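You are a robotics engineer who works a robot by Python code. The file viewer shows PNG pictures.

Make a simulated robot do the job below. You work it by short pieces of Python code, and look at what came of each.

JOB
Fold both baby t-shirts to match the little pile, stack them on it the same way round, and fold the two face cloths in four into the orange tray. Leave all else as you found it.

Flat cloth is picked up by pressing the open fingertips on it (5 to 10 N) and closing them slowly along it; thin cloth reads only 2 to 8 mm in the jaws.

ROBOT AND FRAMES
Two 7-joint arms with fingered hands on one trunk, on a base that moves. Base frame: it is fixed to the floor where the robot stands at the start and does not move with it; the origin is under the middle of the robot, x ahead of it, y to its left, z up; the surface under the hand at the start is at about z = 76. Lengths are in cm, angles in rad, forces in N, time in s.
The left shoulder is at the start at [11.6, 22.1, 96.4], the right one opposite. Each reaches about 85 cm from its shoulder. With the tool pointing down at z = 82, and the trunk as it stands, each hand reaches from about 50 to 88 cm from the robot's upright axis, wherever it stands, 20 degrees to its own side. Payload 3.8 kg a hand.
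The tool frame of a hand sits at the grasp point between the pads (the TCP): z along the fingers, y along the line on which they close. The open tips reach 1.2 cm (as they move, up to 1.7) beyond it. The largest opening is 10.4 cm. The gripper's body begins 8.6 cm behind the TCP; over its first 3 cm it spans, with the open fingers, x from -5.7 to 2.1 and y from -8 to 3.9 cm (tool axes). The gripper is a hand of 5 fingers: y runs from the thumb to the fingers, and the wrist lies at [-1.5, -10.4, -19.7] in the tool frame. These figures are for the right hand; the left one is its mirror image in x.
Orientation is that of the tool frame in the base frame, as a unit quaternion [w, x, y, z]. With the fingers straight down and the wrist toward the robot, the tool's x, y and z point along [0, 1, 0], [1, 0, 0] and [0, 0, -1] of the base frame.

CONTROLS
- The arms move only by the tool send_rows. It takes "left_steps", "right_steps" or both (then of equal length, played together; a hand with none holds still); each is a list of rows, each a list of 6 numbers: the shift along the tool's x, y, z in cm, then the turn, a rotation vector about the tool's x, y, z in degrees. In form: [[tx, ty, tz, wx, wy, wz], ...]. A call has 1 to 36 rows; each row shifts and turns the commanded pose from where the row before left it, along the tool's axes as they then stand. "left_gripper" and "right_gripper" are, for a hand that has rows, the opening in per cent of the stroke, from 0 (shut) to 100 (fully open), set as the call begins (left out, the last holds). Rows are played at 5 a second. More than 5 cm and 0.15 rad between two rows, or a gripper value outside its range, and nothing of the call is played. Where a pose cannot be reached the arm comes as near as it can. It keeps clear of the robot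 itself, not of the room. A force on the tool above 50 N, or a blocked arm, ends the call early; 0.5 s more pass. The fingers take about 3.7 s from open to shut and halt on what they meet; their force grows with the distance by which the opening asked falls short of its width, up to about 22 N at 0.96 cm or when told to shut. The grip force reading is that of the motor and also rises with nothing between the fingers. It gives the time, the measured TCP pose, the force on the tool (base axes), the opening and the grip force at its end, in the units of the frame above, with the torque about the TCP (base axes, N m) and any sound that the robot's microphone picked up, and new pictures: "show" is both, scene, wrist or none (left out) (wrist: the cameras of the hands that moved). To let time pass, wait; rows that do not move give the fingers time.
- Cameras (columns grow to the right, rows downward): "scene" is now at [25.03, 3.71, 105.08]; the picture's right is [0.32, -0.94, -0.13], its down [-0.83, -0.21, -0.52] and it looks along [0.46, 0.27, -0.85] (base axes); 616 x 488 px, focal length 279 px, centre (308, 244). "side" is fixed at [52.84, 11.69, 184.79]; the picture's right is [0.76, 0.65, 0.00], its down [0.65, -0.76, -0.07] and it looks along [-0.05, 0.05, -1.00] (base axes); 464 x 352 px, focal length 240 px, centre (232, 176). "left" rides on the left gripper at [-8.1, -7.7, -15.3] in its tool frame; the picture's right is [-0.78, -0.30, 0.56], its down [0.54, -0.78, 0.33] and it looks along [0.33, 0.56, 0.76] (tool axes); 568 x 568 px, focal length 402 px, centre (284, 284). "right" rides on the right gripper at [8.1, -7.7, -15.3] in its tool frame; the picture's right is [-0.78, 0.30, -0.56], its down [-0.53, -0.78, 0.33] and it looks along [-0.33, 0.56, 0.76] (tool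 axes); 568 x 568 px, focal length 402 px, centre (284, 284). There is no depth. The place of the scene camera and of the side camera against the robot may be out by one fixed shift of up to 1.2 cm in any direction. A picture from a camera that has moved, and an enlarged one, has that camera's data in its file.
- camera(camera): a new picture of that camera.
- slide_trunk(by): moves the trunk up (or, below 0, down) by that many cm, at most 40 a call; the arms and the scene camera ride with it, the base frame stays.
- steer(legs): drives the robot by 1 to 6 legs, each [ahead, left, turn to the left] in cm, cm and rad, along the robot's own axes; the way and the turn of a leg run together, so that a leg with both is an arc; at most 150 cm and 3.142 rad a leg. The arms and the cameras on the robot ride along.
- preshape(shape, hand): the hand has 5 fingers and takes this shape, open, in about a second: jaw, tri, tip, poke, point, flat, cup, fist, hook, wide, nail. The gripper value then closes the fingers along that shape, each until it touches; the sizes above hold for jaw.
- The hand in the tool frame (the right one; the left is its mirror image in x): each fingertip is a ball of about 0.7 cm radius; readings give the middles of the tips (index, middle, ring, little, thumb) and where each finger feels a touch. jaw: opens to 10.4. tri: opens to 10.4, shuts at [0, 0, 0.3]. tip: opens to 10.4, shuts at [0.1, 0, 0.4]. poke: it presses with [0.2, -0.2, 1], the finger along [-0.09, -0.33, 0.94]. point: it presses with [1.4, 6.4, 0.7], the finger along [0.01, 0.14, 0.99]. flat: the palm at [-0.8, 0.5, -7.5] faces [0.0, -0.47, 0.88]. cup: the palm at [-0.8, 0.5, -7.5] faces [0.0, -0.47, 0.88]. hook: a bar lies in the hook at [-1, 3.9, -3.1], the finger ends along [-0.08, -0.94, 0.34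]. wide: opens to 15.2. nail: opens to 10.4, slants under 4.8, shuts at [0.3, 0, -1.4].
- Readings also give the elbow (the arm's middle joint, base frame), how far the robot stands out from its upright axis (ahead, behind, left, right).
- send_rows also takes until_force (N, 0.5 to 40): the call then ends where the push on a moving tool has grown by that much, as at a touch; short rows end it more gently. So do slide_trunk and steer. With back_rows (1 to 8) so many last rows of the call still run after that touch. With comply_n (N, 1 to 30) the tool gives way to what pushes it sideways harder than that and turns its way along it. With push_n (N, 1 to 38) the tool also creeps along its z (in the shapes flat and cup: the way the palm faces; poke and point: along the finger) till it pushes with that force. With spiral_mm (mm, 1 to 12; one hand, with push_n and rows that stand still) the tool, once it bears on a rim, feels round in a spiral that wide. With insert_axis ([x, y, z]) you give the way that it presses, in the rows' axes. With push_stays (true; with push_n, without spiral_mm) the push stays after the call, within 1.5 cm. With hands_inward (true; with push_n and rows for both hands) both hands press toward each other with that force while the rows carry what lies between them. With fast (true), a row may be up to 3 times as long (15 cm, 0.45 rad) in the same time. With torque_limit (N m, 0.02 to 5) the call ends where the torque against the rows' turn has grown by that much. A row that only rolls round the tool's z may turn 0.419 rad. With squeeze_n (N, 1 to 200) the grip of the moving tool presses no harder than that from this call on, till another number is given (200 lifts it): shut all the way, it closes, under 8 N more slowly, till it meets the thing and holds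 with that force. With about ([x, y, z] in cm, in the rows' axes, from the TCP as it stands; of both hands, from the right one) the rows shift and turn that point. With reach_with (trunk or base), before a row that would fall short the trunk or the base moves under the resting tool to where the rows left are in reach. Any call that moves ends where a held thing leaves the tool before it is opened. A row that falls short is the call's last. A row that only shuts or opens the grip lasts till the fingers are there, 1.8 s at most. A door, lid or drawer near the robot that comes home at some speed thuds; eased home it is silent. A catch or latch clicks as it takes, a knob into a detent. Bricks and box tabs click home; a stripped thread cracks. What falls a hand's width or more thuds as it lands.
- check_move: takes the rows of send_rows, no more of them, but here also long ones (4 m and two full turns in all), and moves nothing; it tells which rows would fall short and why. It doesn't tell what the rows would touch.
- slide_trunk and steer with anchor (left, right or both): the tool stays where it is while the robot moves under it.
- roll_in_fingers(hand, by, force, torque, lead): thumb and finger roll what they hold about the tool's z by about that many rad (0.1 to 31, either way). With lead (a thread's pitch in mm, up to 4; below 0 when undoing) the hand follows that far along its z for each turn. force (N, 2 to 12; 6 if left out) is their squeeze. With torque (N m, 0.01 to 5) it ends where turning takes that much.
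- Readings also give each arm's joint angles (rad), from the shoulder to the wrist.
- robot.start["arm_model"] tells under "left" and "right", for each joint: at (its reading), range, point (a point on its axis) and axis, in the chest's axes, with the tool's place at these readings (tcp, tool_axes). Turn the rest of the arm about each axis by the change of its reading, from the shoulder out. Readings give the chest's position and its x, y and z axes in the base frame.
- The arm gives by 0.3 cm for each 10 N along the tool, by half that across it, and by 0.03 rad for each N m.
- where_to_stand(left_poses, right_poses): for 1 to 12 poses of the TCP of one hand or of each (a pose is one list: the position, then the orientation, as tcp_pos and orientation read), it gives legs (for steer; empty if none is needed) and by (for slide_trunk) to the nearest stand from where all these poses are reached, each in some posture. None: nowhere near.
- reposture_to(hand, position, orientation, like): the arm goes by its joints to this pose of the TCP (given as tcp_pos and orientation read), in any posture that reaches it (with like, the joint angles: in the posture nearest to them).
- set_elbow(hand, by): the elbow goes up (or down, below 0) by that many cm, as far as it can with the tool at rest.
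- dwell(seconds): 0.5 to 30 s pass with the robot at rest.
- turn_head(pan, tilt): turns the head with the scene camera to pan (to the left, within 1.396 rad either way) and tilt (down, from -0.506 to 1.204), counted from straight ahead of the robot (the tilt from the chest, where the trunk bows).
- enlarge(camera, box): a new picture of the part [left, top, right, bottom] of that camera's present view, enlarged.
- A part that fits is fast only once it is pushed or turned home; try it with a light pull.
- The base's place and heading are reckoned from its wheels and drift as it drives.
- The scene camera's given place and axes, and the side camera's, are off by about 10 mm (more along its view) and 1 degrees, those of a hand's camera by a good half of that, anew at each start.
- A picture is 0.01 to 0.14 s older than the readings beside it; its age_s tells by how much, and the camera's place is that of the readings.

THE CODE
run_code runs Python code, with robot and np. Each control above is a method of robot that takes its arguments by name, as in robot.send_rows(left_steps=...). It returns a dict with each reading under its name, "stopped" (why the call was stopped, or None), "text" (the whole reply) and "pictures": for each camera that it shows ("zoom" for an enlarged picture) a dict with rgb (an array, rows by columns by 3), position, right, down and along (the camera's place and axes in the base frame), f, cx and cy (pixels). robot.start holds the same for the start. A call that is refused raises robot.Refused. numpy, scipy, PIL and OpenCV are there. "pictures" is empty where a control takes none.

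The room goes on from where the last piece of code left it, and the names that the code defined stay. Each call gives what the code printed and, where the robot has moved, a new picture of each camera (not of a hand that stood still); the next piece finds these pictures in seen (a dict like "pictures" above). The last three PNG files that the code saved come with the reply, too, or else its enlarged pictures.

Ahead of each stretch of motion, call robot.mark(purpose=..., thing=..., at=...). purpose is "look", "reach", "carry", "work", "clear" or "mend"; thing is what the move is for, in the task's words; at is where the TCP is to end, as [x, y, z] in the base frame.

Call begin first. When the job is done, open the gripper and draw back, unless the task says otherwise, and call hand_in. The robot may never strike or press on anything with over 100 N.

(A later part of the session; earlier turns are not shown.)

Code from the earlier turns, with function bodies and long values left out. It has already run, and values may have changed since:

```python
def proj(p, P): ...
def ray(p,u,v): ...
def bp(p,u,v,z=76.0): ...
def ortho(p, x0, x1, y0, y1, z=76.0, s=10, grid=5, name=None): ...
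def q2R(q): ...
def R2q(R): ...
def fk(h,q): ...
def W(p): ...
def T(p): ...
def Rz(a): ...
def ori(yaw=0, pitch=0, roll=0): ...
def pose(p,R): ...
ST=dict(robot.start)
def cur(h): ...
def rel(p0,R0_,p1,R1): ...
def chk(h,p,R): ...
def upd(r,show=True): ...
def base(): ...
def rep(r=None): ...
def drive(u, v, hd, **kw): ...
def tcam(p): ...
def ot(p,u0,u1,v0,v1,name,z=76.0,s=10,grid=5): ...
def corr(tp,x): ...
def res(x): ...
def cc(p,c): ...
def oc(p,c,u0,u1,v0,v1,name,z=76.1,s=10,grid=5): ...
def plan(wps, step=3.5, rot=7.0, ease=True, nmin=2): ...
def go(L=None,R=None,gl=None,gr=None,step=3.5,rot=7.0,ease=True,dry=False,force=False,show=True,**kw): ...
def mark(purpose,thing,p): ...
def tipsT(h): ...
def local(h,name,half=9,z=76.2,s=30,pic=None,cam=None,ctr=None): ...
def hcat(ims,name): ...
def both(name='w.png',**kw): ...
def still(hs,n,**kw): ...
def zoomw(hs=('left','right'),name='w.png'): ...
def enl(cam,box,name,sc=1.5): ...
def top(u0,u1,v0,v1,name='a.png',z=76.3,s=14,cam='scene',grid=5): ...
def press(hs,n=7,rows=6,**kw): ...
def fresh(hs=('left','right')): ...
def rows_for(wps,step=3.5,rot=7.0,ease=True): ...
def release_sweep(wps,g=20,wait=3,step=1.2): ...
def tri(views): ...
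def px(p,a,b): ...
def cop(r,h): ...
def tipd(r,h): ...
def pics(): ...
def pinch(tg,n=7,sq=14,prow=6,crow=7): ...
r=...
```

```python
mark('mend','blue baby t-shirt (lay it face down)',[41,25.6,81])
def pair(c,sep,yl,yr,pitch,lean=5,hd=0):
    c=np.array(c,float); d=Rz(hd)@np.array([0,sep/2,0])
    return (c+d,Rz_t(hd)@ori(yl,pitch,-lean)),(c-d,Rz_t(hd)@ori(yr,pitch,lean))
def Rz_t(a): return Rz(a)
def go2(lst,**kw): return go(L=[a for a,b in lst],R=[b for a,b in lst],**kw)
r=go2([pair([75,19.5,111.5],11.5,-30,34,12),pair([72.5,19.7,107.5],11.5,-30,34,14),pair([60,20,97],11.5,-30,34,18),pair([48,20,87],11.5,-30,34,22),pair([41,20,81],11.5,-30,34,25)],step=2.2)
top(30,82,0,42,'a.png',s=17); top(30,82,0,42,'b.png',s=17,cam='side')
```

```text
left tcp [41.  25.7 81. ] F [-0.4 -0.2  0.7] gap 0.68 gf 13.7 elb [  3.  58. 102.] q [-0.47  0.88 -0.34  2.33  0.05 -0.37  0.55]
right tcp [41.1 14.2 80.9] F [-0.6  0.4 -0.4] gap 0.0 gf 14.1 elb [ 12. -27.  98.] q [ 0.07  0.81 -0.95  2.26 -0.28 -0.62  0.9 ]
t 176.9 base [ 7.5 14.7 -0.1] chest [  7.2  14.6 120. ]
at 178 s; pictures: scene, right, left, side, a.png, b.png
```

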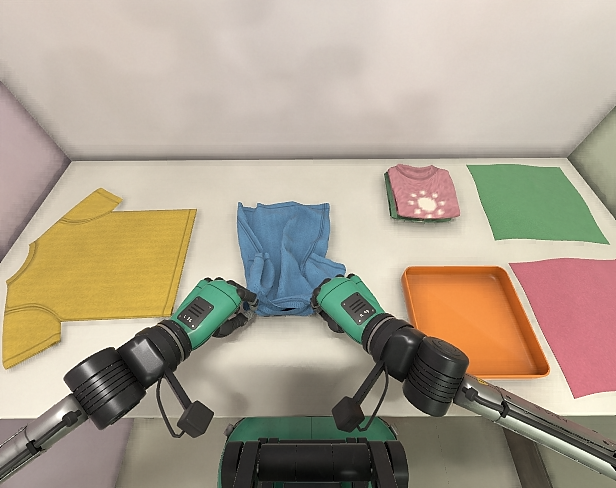

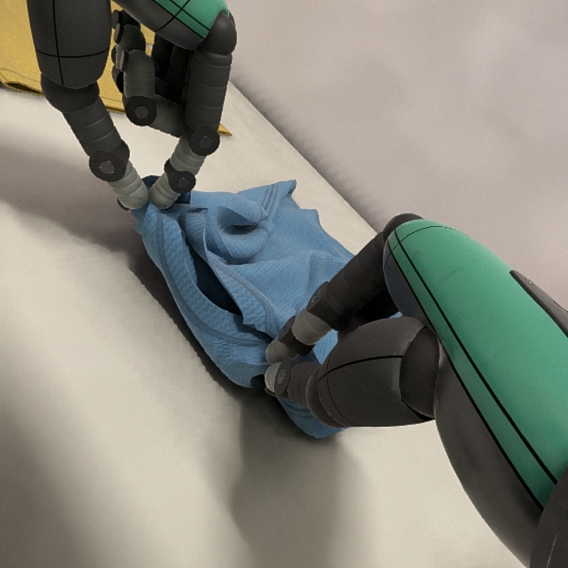

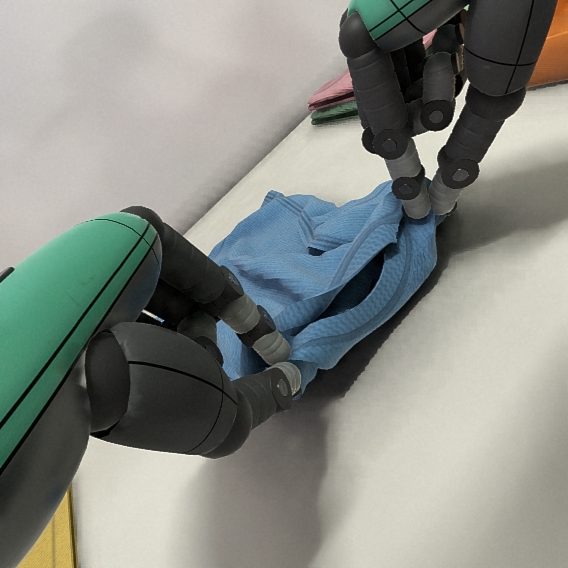

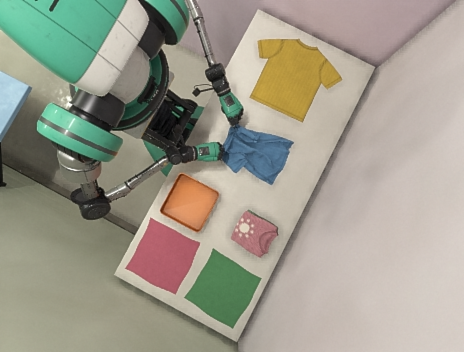

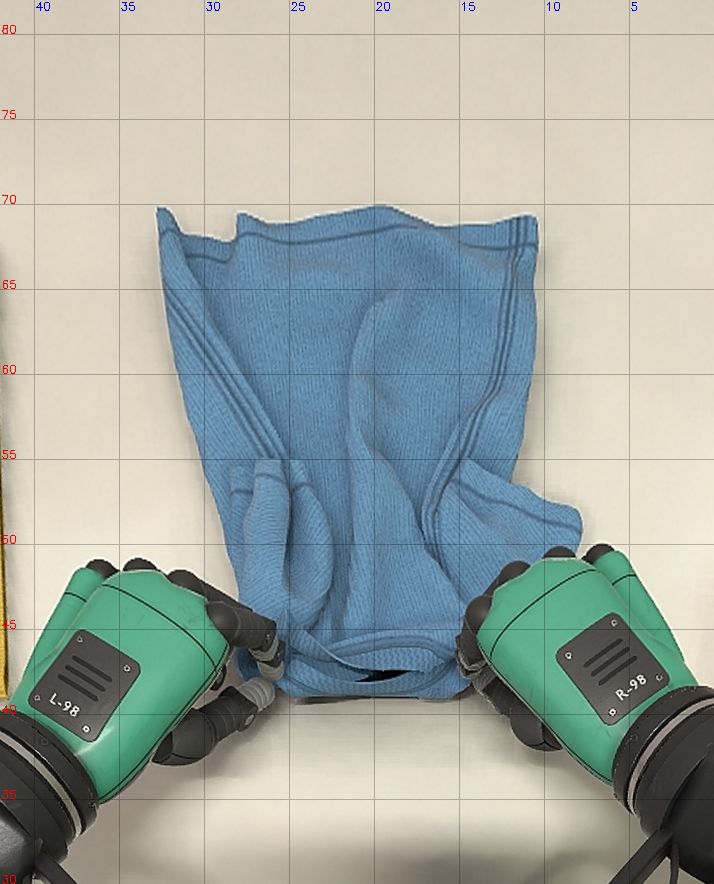

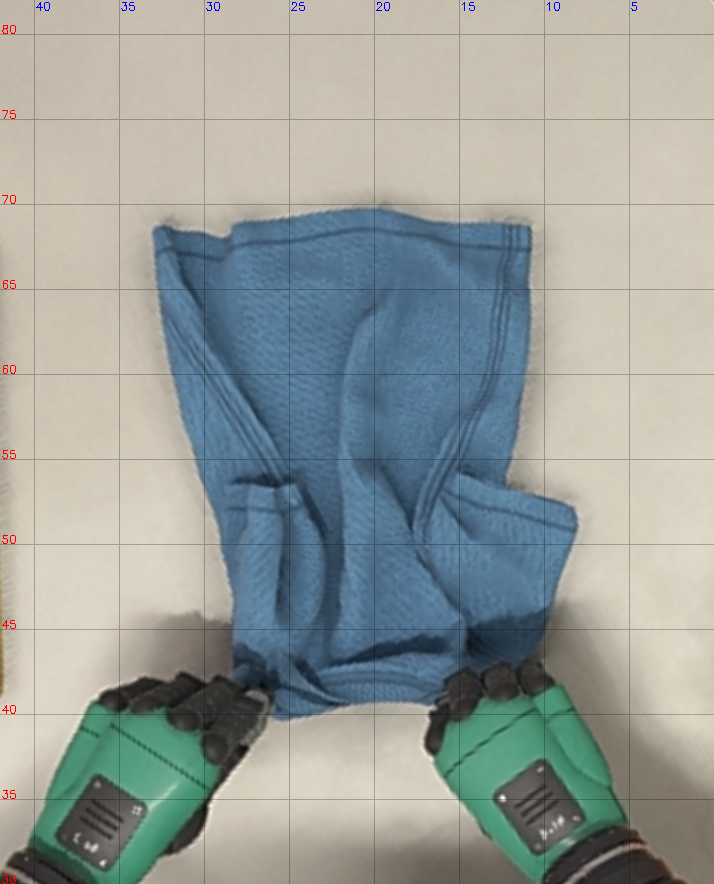

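```python
r=go2([pair([38.7,20,78.9],12.5,-30,34,25)],step=1.2,show=False)
if r:
    a=[pair([37.6,20,79.4],13.5,-30,34,25),pair([38,20,83],15,-30,34,20),pair([45,19.5,86.5],20,-30,32,8)]
    r=release_sweep({'left':[x for x,y in a],'right':[y for x,y in a]},g=22,step=2.0)
top(30,75,0,42,'a.png',s=19); top(30,75,0,42,'b.png',s=19,cam='side')
```

```text
left tcp [45.  29.4 86.5] F [-0.8 -0.1  0.5] gap 2.48 gf 0.0 elb [ 13.  62. 106.] q [-0.01  1.12 -0.39  2.38  0.68 -0.83  0.46]
right tcp [45.   9.5 86.5] F [-0.2 -0.2 -0.4] gap 2.66 gf 0.1 elb [ 20. -29. 101.] q [ 0.43  0.89 -0.88  2.34  0.44 -1.03  0.67]
t 182.9 base [ 7.5 14.7 -0.1] chest [  7.2  14.6 120. ]
at 183 s; pictures: scene, right, left, side, a.png, b.png
```

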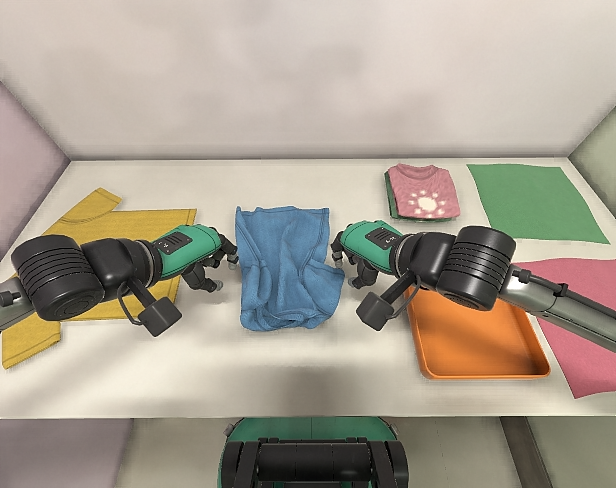

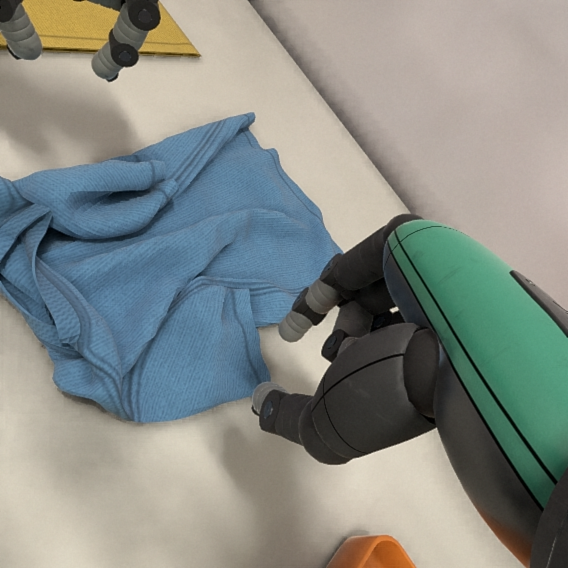

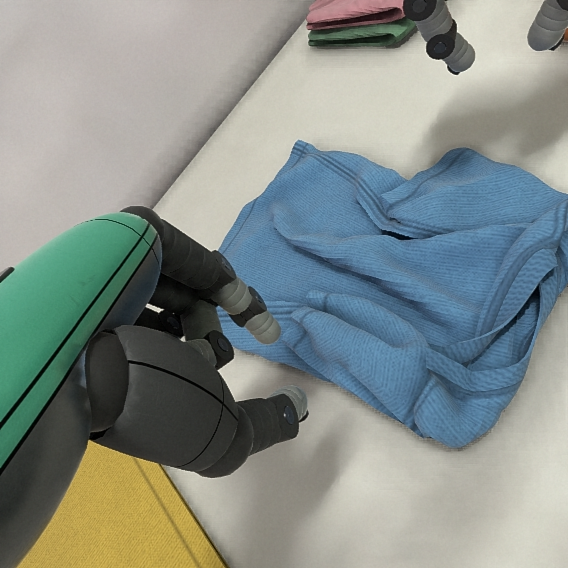

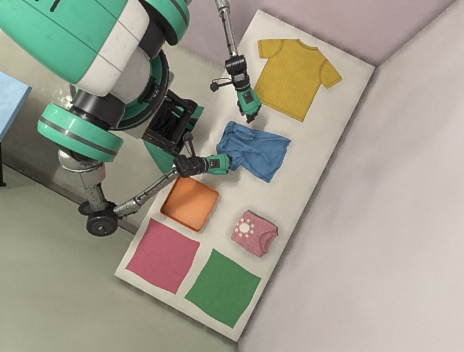

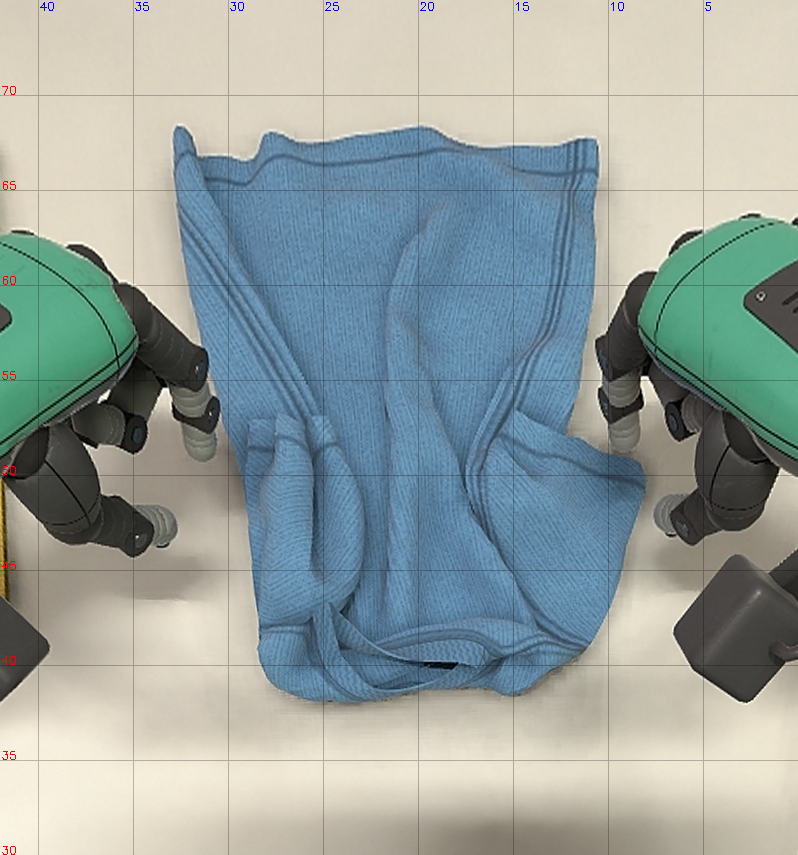

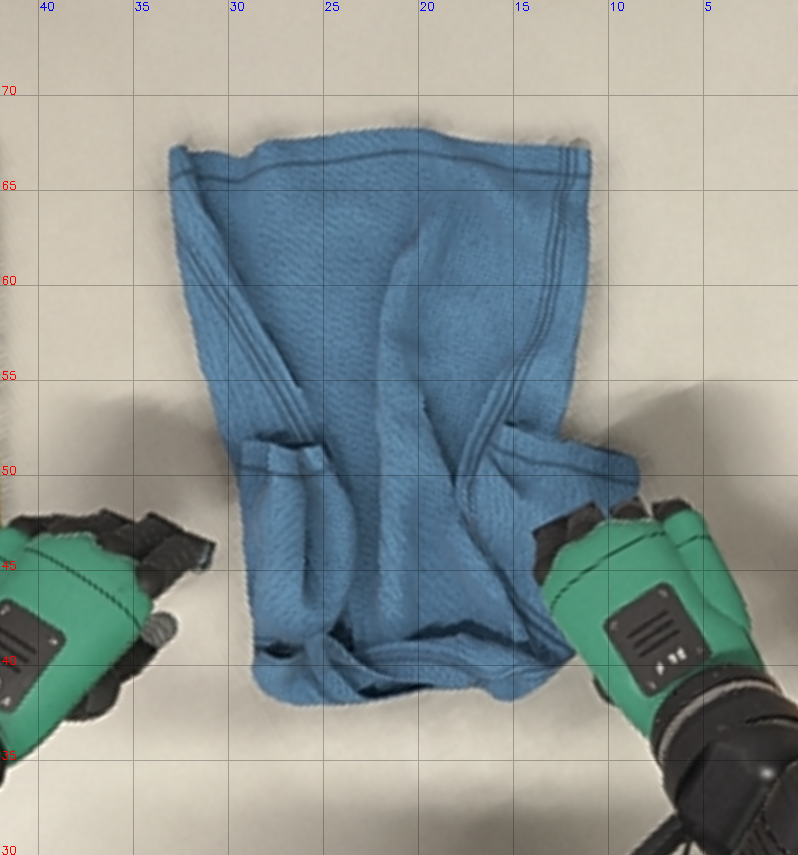

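```python
mark('mend','blue baby t-shirt (take both sleeves)',[50,27.4,78.6])
r=go(L=[([48,28.5,85.5],ori(-60,3,-2)),([50.0,27.4,82],ori(-85,0,0))],R=[([47,10,84.5],ori(37,4,4)),([48.5,10.6,81.3],ori(40,0,3))],gl=48,gr=22,step=2)
if r:
    fresh(); a=local('left','w.png',z=78,half=8,s=34).copy(); b=local('right','w.png',z=76.8,half=8,s=34).copy(); hcat([a,b],'w.png')
```

```text
left tcp [50.  27.5 82.1] F [-0.4 -0.   0.5] gap 4.91 gf 0.0 elb [ 23.  57. 102.] q [ 0.59  0.82 -0.75  1.8   1.41 -1.19 -0.9 ]
right tcp [48.5 10.6 81.4] F [ 0.1 -0.2 -0.1] gap 2.66 gf 0.0 elb [ 24. -25. 100.] q [ 0.58  0.74 -0.98  2.06  0.61 -1.04  0.41]
t 185.3 base [ 7.5 14.7 -0.1] chest [  7.2  14.6 120. ]
at 185 s; pictures: scene, right, left, side, w.png
```

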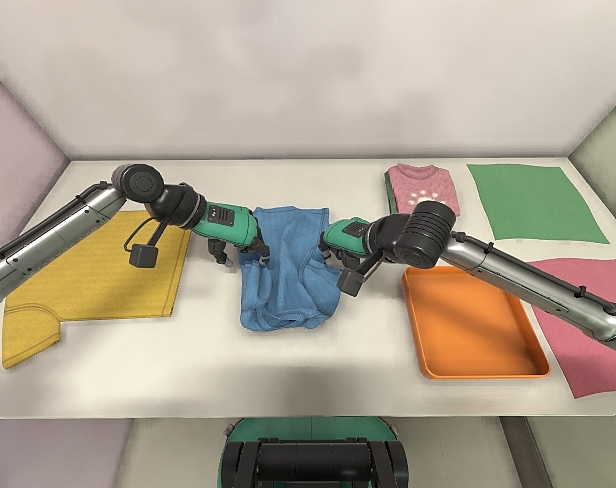

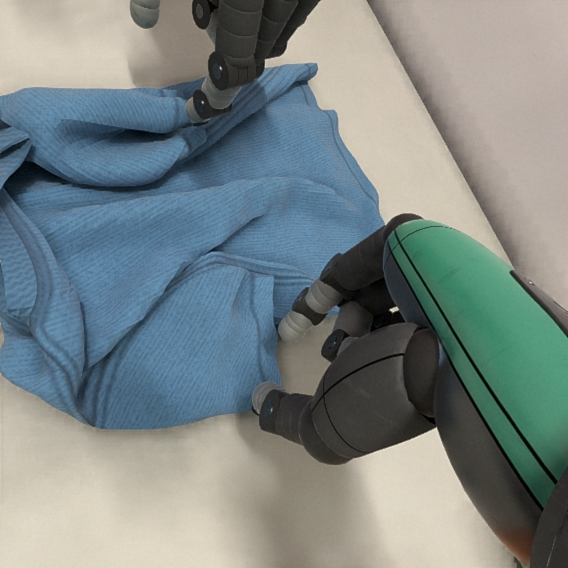

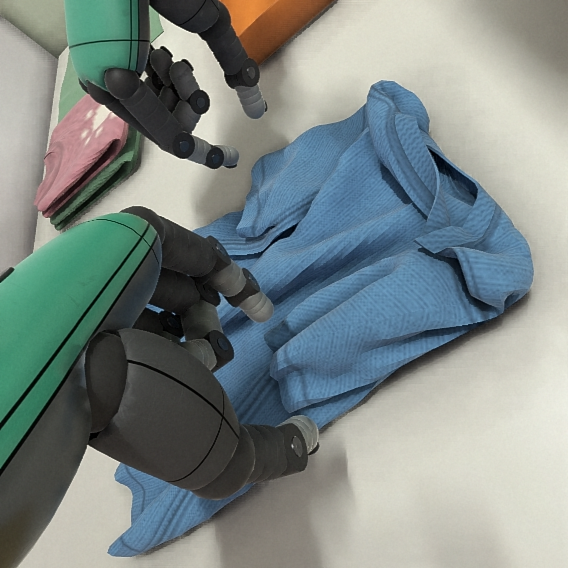

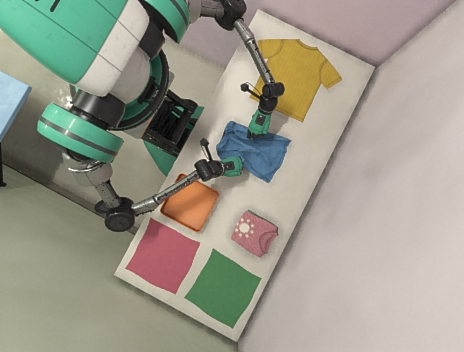

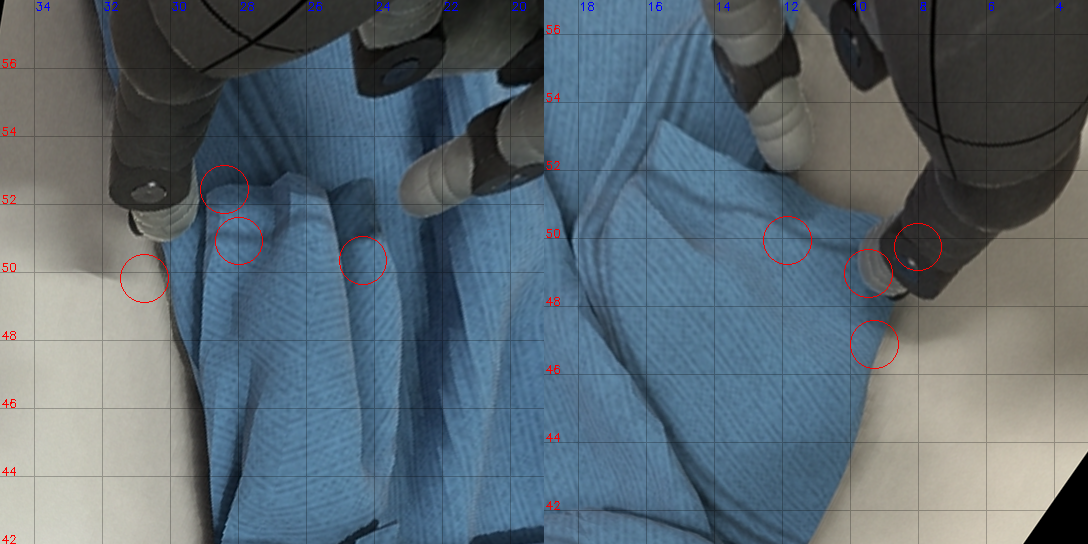

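```python
r=go(L=[([50.2,27.1,78.9],None)],R=[([48.4,10.8,78.6],None)],step=1.6,show=False)
r=still(['left'],10,left_gripper=0,squeeze_n=14); print(tipd(r,'left'),r['left_finger_gap'],r['left_grasp_force'])
r=press(['right'],6,7); print(cur('right')[0],cop(r,'right'))
r=still(['right'],7,push_n=6,right_gripper=0,squeeze_n=14); print(tipd(r,'right'),r['right_finger_gap'],r['right_grasp_force'])
mark('mend','blue baby t-shirt (spread it by the sleeves)',[45,39,79.5])
r=go(L=[([49,28.5,83],ori(-78)),([47,33,84],ori(-58))],R=[([47.5,9.5,81.5],ori(35,0,3)),([45,6.5,83],ori(22,0,3))],step=1.8)
top(28,75,-4,44,'a.png',s=17)
```

```text
[1.44 6.35] 0.0 14.0
[48.41631781 11.00330265 77.24      ] (np.float64(0.6), np.float64(0.0), np.float64(10.0))
[1.52 6.15] 0.79 14.1
left tcp [47. 33. 84.] F [-0.4 -0.3  0. ] gap 0.0 gf 14.1 elb [ 17.  62. 107.] q [ 0.32  1.14 -0.58  2.11  1.26 -0.91 -0.37]
right tcp [45.   6.5 82.7] F [ 0.5 -0.3 -0.5] gap 0.74 gf 13.7 elb [ 19. -28. 100.] q [ 0.4   0.85 -0.89  2.28  0.36 -1.19  0.78]
t 197.4 base [ 7.5 14.7 -0.1] chest [  7.2  14.6 120. ]
at 198 s; pictures: scene, right, left, side, a.png
```

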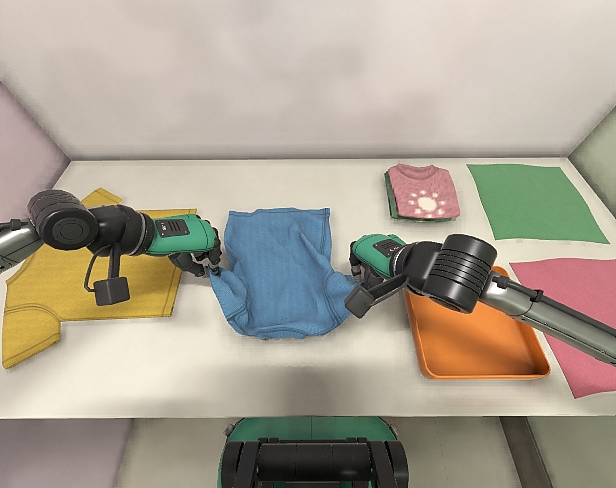

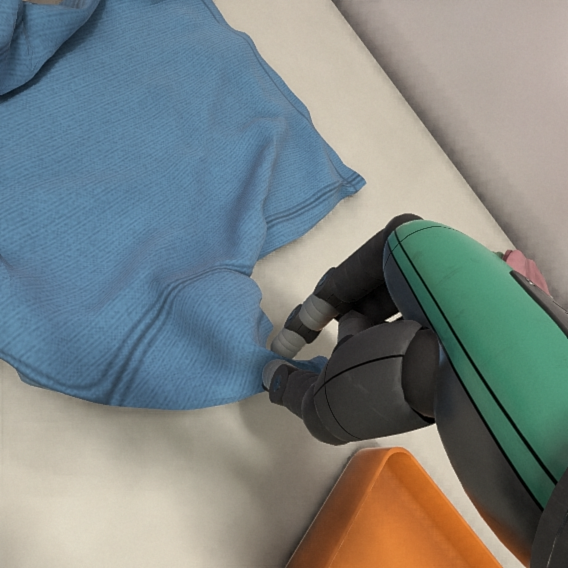

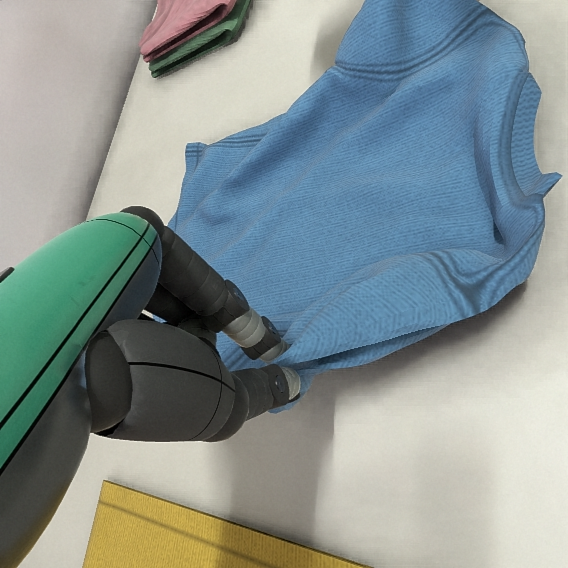

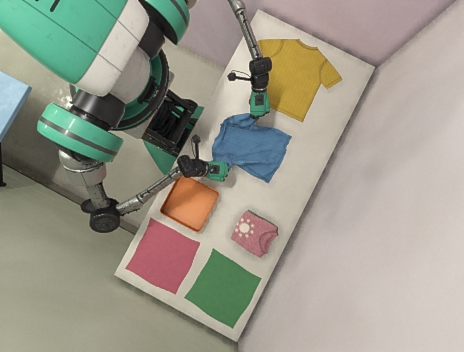

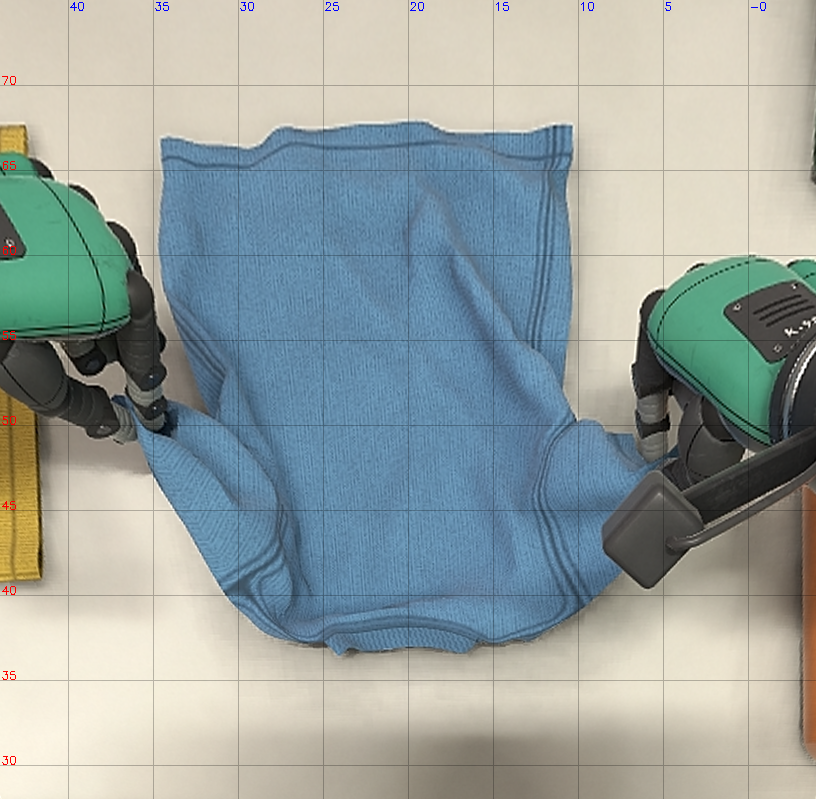

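```python
r=go(L=[([45.2,37,82.3],ori(-42)),([44.3,39.5,79.8],ori(-32))],R=[([42.5,3.5,82],ori(12,0,2)),([41,1.8,80],ori(6,0,0))],step=1.2)
top(28,75,-4,44,'a.png',s=17); top(28,75,-4,44,'b.png',s=17,cam='side')
```

```text
left tcp [44.3 39.5 79.8] F [-0.6 -0.5  0.5] gap 0.0 gf 14.4 elb [ 13.  65. 113.] q [-0.06  1.4  -0.47  2.2   0.81 -0.58  0.35]
right tcp [40.9  1.8 80. ] F [ 0.2  0.1 -0.5] gap 0.74 gf 14.0 elb [ 15. -30. 101.] q [ 0.18  0.94 -0.88  2.38  0.07 -1.29  1.08]
t 204.2 base [ 7.5 14.7 -0.1] chest [  7.2  14.6 120. ]
at 205 s; pictures: scene, right, left, side, a.png, b.png
```

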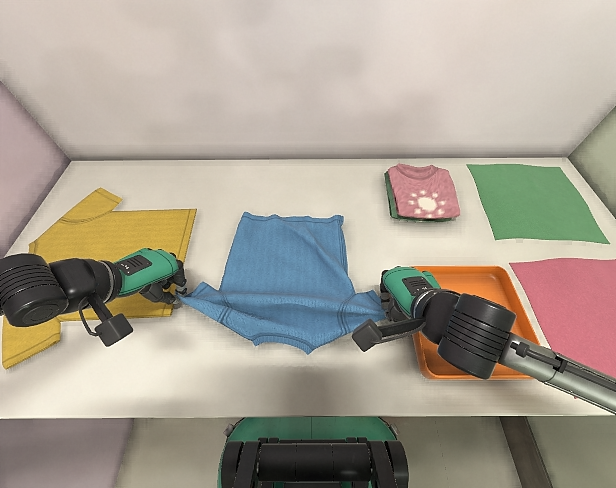

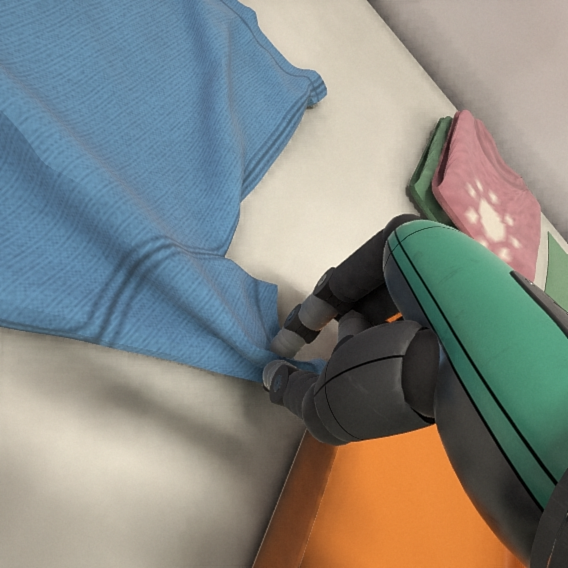

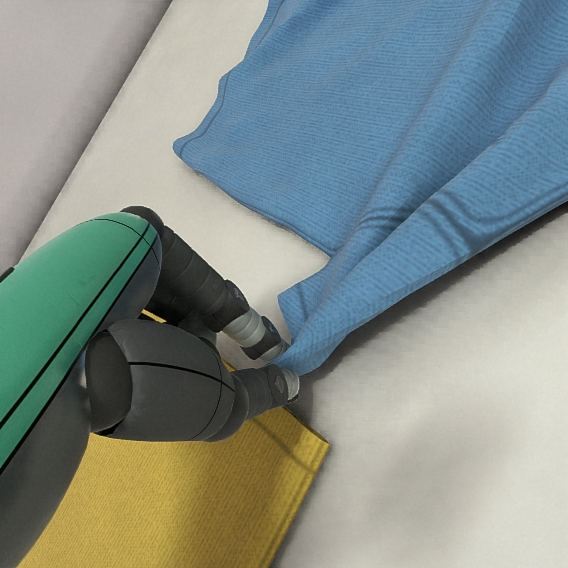

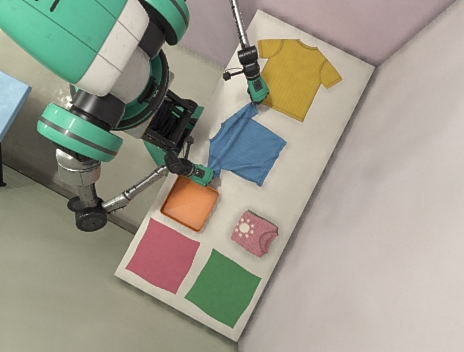

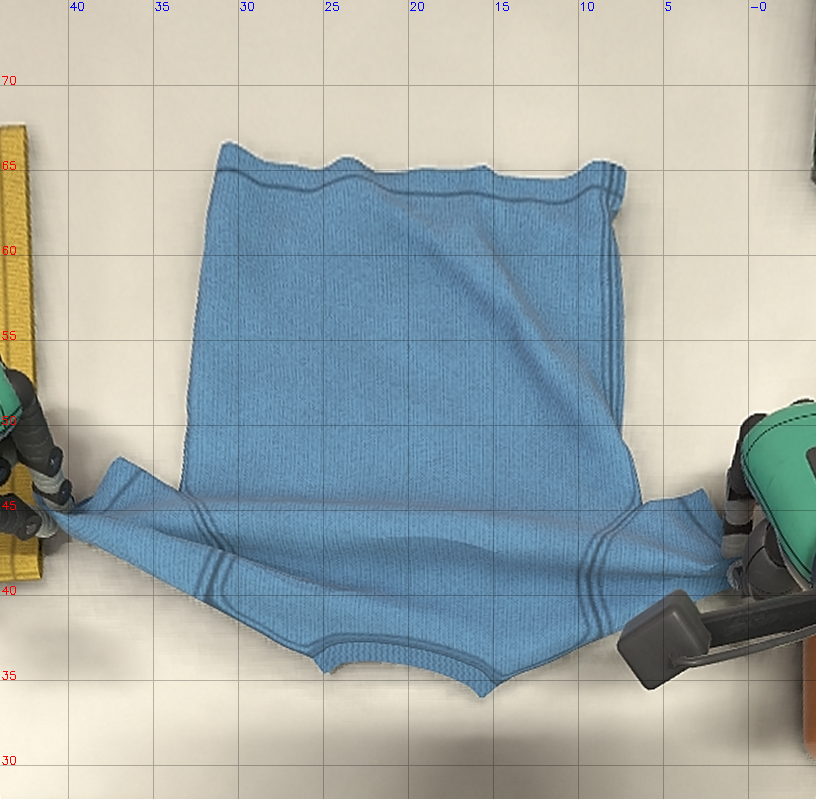

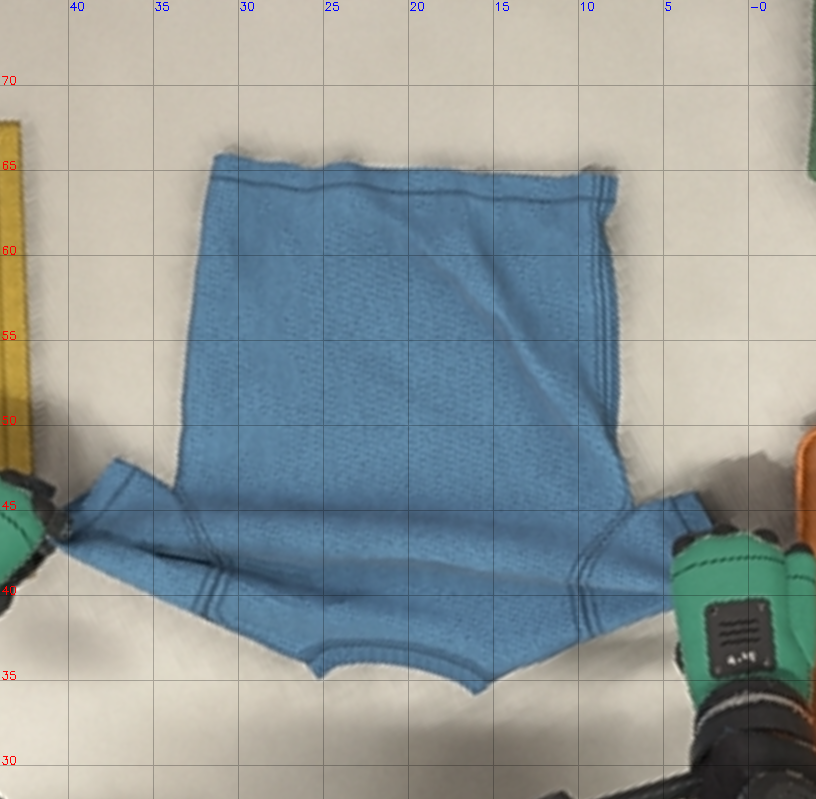

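```python
r=go(L=[([46.3,38.8,77.8],None)],R=[([43.3,2.6,77.8],None)],step=0.8)
top(28,75,-4,44,'a.png',s=17); top(28,75,-4,44,'b.png',s=17,cam='side')
```

```text
left tcp [46.3 38.8 77.8] F [-0.7 -0.5  0.5] gap 0.0 gf 14.1 elb [ 13.  64. 109.] q [ 0.06  1.25 -0.56  2.1   0.82 -0.64  0.24]
right tcp [43.3  2.6 77.8] F [ 0.2 -0.2 -0.3] gap 0.72 gf 14.2 elb [ 16. -28.  99.] q [ 0.23  0.85 -0.9   2.26  0.07 -1.25  1.04]
t 206.7 base [ 7.5 14.7 -0.1] chest [  7.2  14.6 120. ]
at 207 s; pictures: scene, right, left, side, a.png, b.png
```

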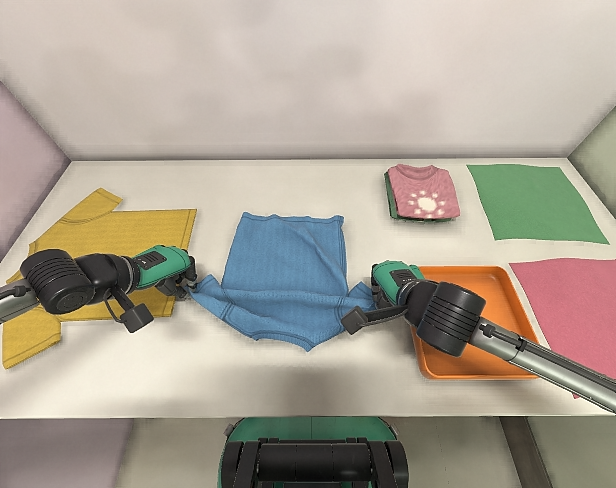

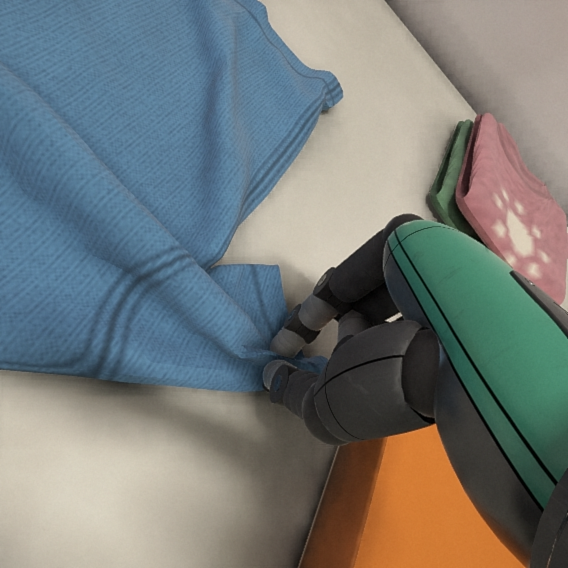

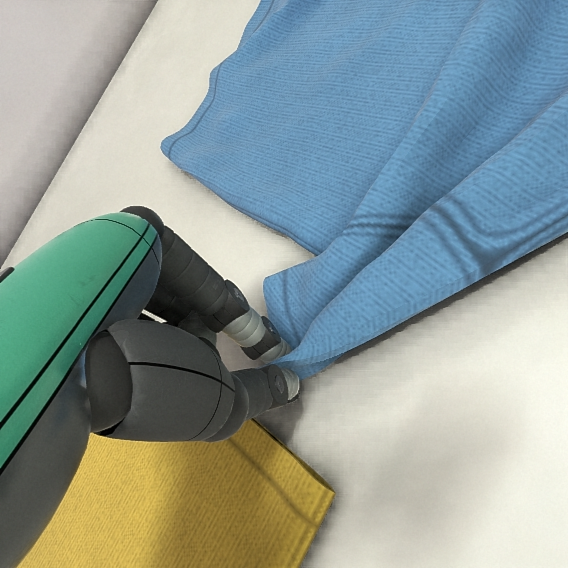

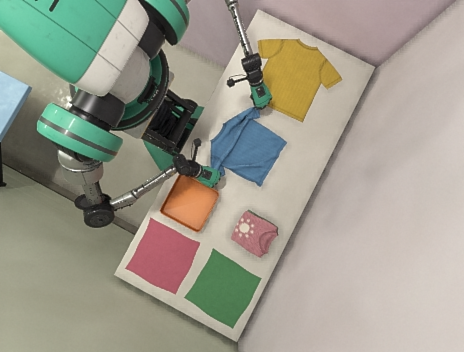

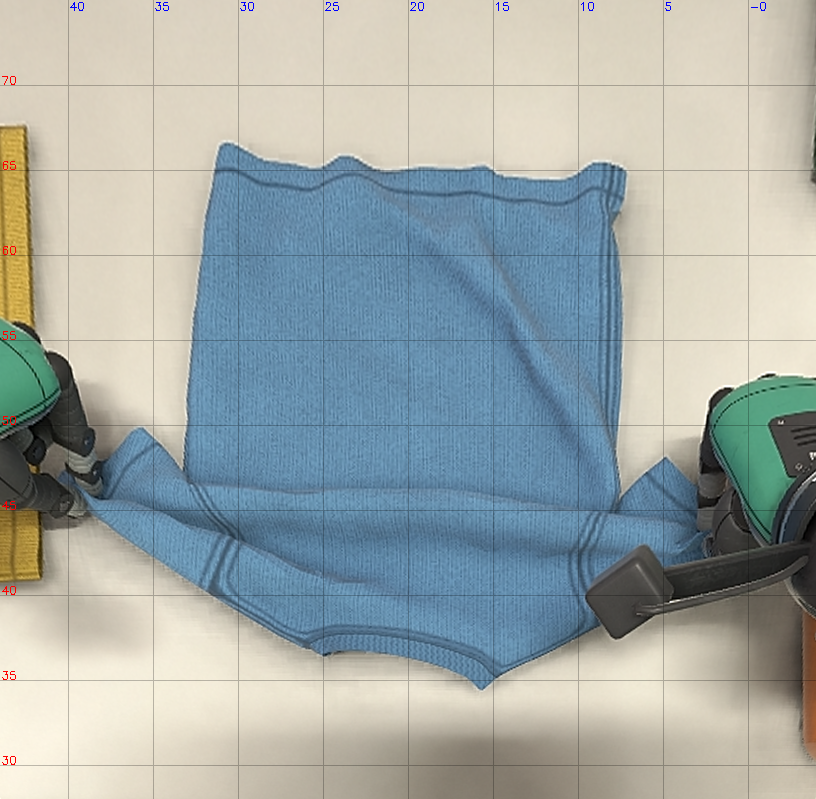

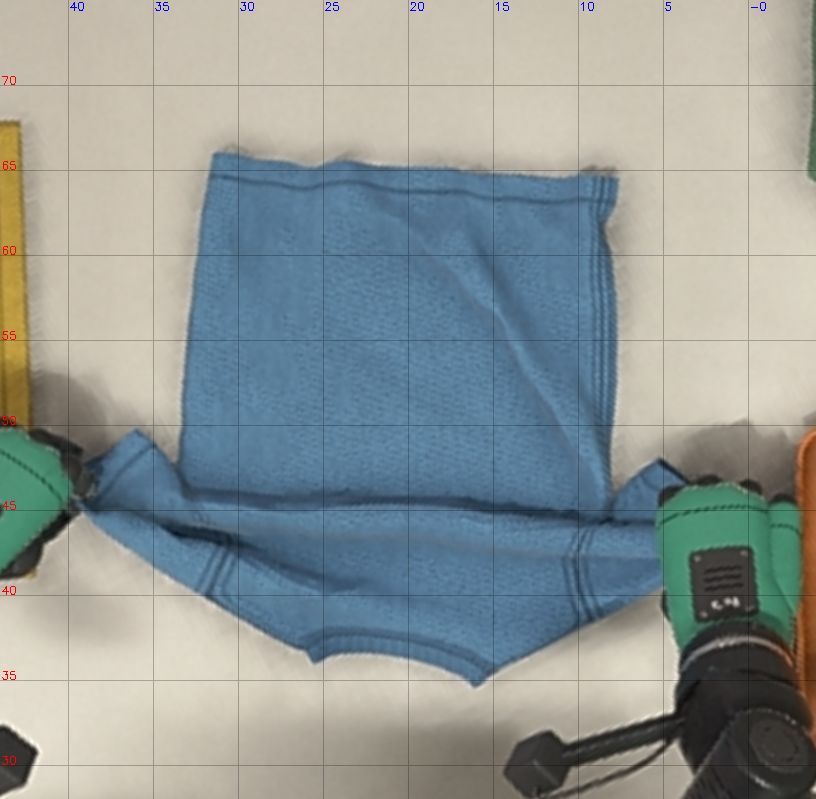

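```python
mark('mend','blue baby t-shirt (smooth the chest pleat out)',[67.5,19.5,77.5])
r=release_sweep({'left':[([46.3,38.8,81],None),([55,29,86],ori(-45)),([62.3,19.7,82],ori(-62)),([62.3,19.6,78.4],None)],
                 'right':[([43.3,2.8,81.5],None),([39.5,11,86],ori(45)),([38.6,20.3,82],ori(96)),([38.6,20.4,78.8],None)]},g=70,wait=2,step=3)
top(28,75,-4,44,'b.png',s=17,cam='side'); fresh(); both(z=76.6)
```

```text
left tcp [62.4 19.6 78.4] F [-0.5 -0.2  0.2] gap 7.13 gf 0.1 elb [ 31.  46. 100.] q [ 0.8   0.41 -0.85  1.32  1.09 -1.02 -0.57]
right tcp [38.7 20.5 78.7] F [ 0.1 -0.3 -0.6] gap 7.07 gf 0.1 elb [ 28. -20.  99.] q [ 0.73  0.53 -1.23  1.91  1.07 -1.06 -0.53]
t 211.9 base [ 7.5 14.7 -0.1] chest [  7.3  14.6 119.9]
at 212 s; pictures: scene, right, left, side, b.png, w.png
```

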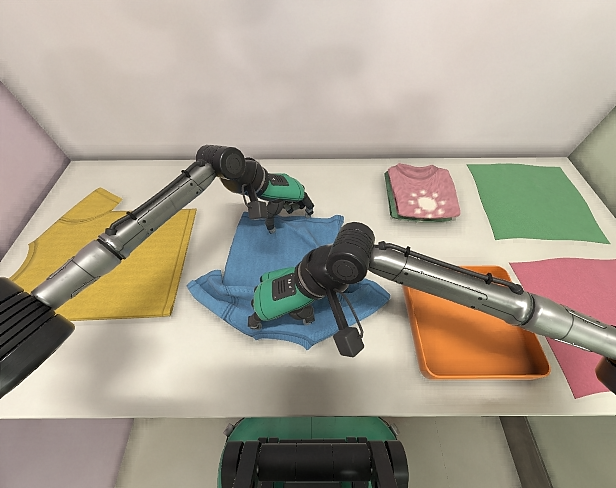

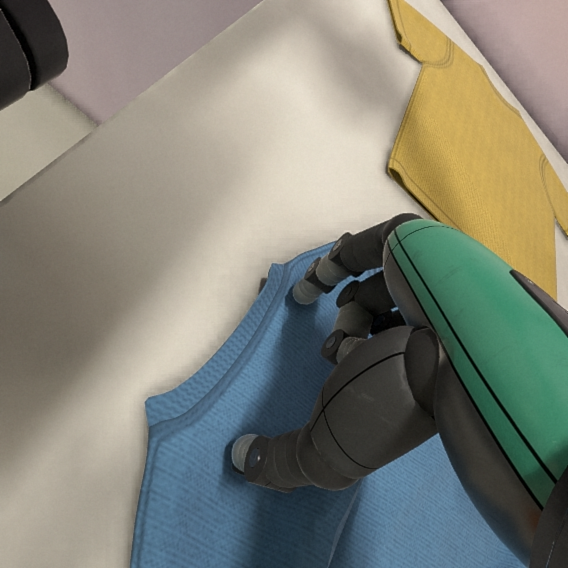

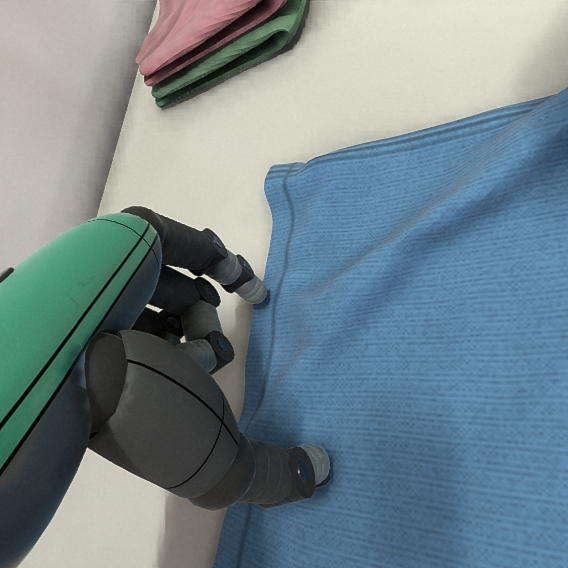

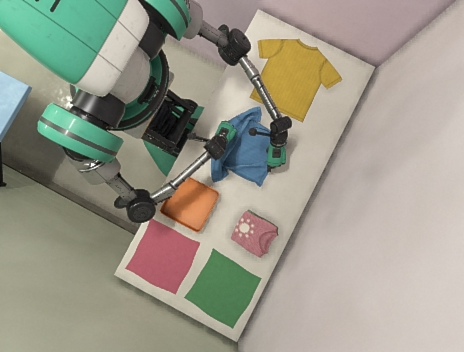

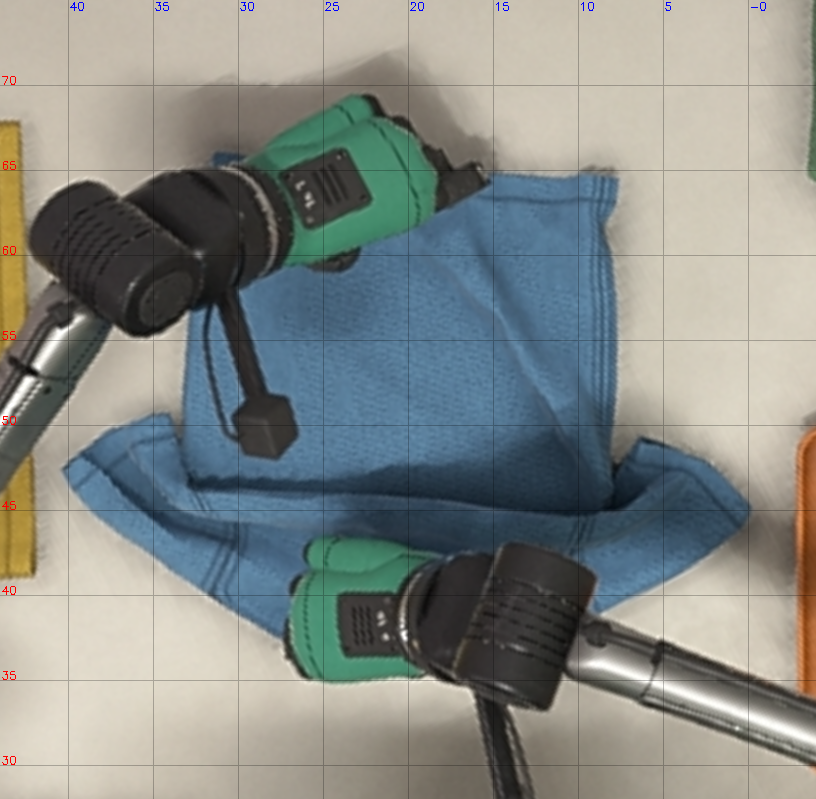

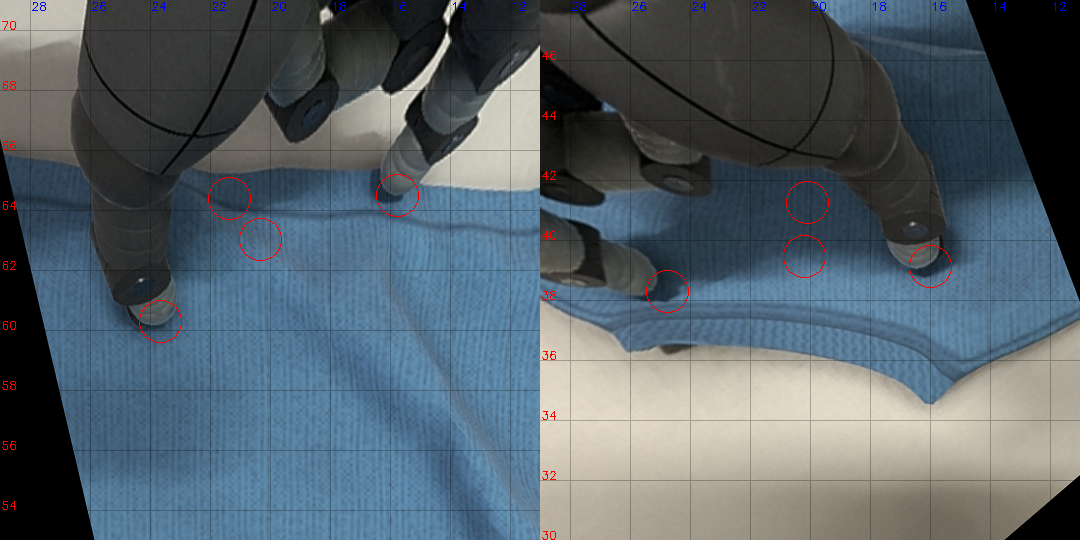

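```python
r=go(L=[([61.3,19.6,78.0],None)],R=[([38.3,20.4,78.2],ori(85))],step=1.0,show=False)
r=press(['left','right'],5,6); rep(r); print(cop(r,'left'),cop(r,'right'))
pl,pr=cur('left')[0],cur('right')[0]
r=go(L=[(pl+[4.0,0.3,0],None)],R=[(pr+[-0.8,0,0],ori(90))],step=0.7,push_n=4)
top(28,75,-4,44,'a.png',s=17);top(28,75,-4,44,'b.png',s=17,cam='side')
```

```text
left tcp [61.3 19.5 77.4] F [-0.9 -0.2  5.6] gap 7.27 gf 0.0 elb [30. 47. 99.] q [ 0.76  0.43 -0.86  1.35  1.08 -1.   -0.56]
right tcp [38.3 20.5 77.5] F [ 0.7 -0.9  7.9] gap 7.67 gf 0.8 elb [ 26. -20.  98.] q [ 0.65  0.55 -1.22  1.96  0.88 -1.   -0.3 ]
t 214.8 base [ 7.5 14.7 -0.1] chest [  7.1  14.6 120. ]
(np.float64(1.7), np.float64(-1.7), np.float64(5.6)) (np.float64(0.6), np.float64(0.3), np.float64(7.9))
left tcp [65.1 19.9 77.4] F [-1.2 -0.3  2.8] gap 4.19 gf 0.7 elb [ 32.  44. 100.] q [ 0.86  0.33 -0.84  1.13  1.13 -1.01 -0.69]
right tcp [37.5 20.4 77.5] F [ 1.5 -0.5  4.5] gap 4.39 gf 0.5 elb [ 26. -20.  98.] q [ 0.67  0.55 -1.24  1.95  0.95 -1.01 -0.4 ]
t 216.9 base [ 7.5 14.7 -0.1] chest [  7.2  14.5 119.9]
at 217 s; pictures: scene, right, left, side, a.png, b.png
```

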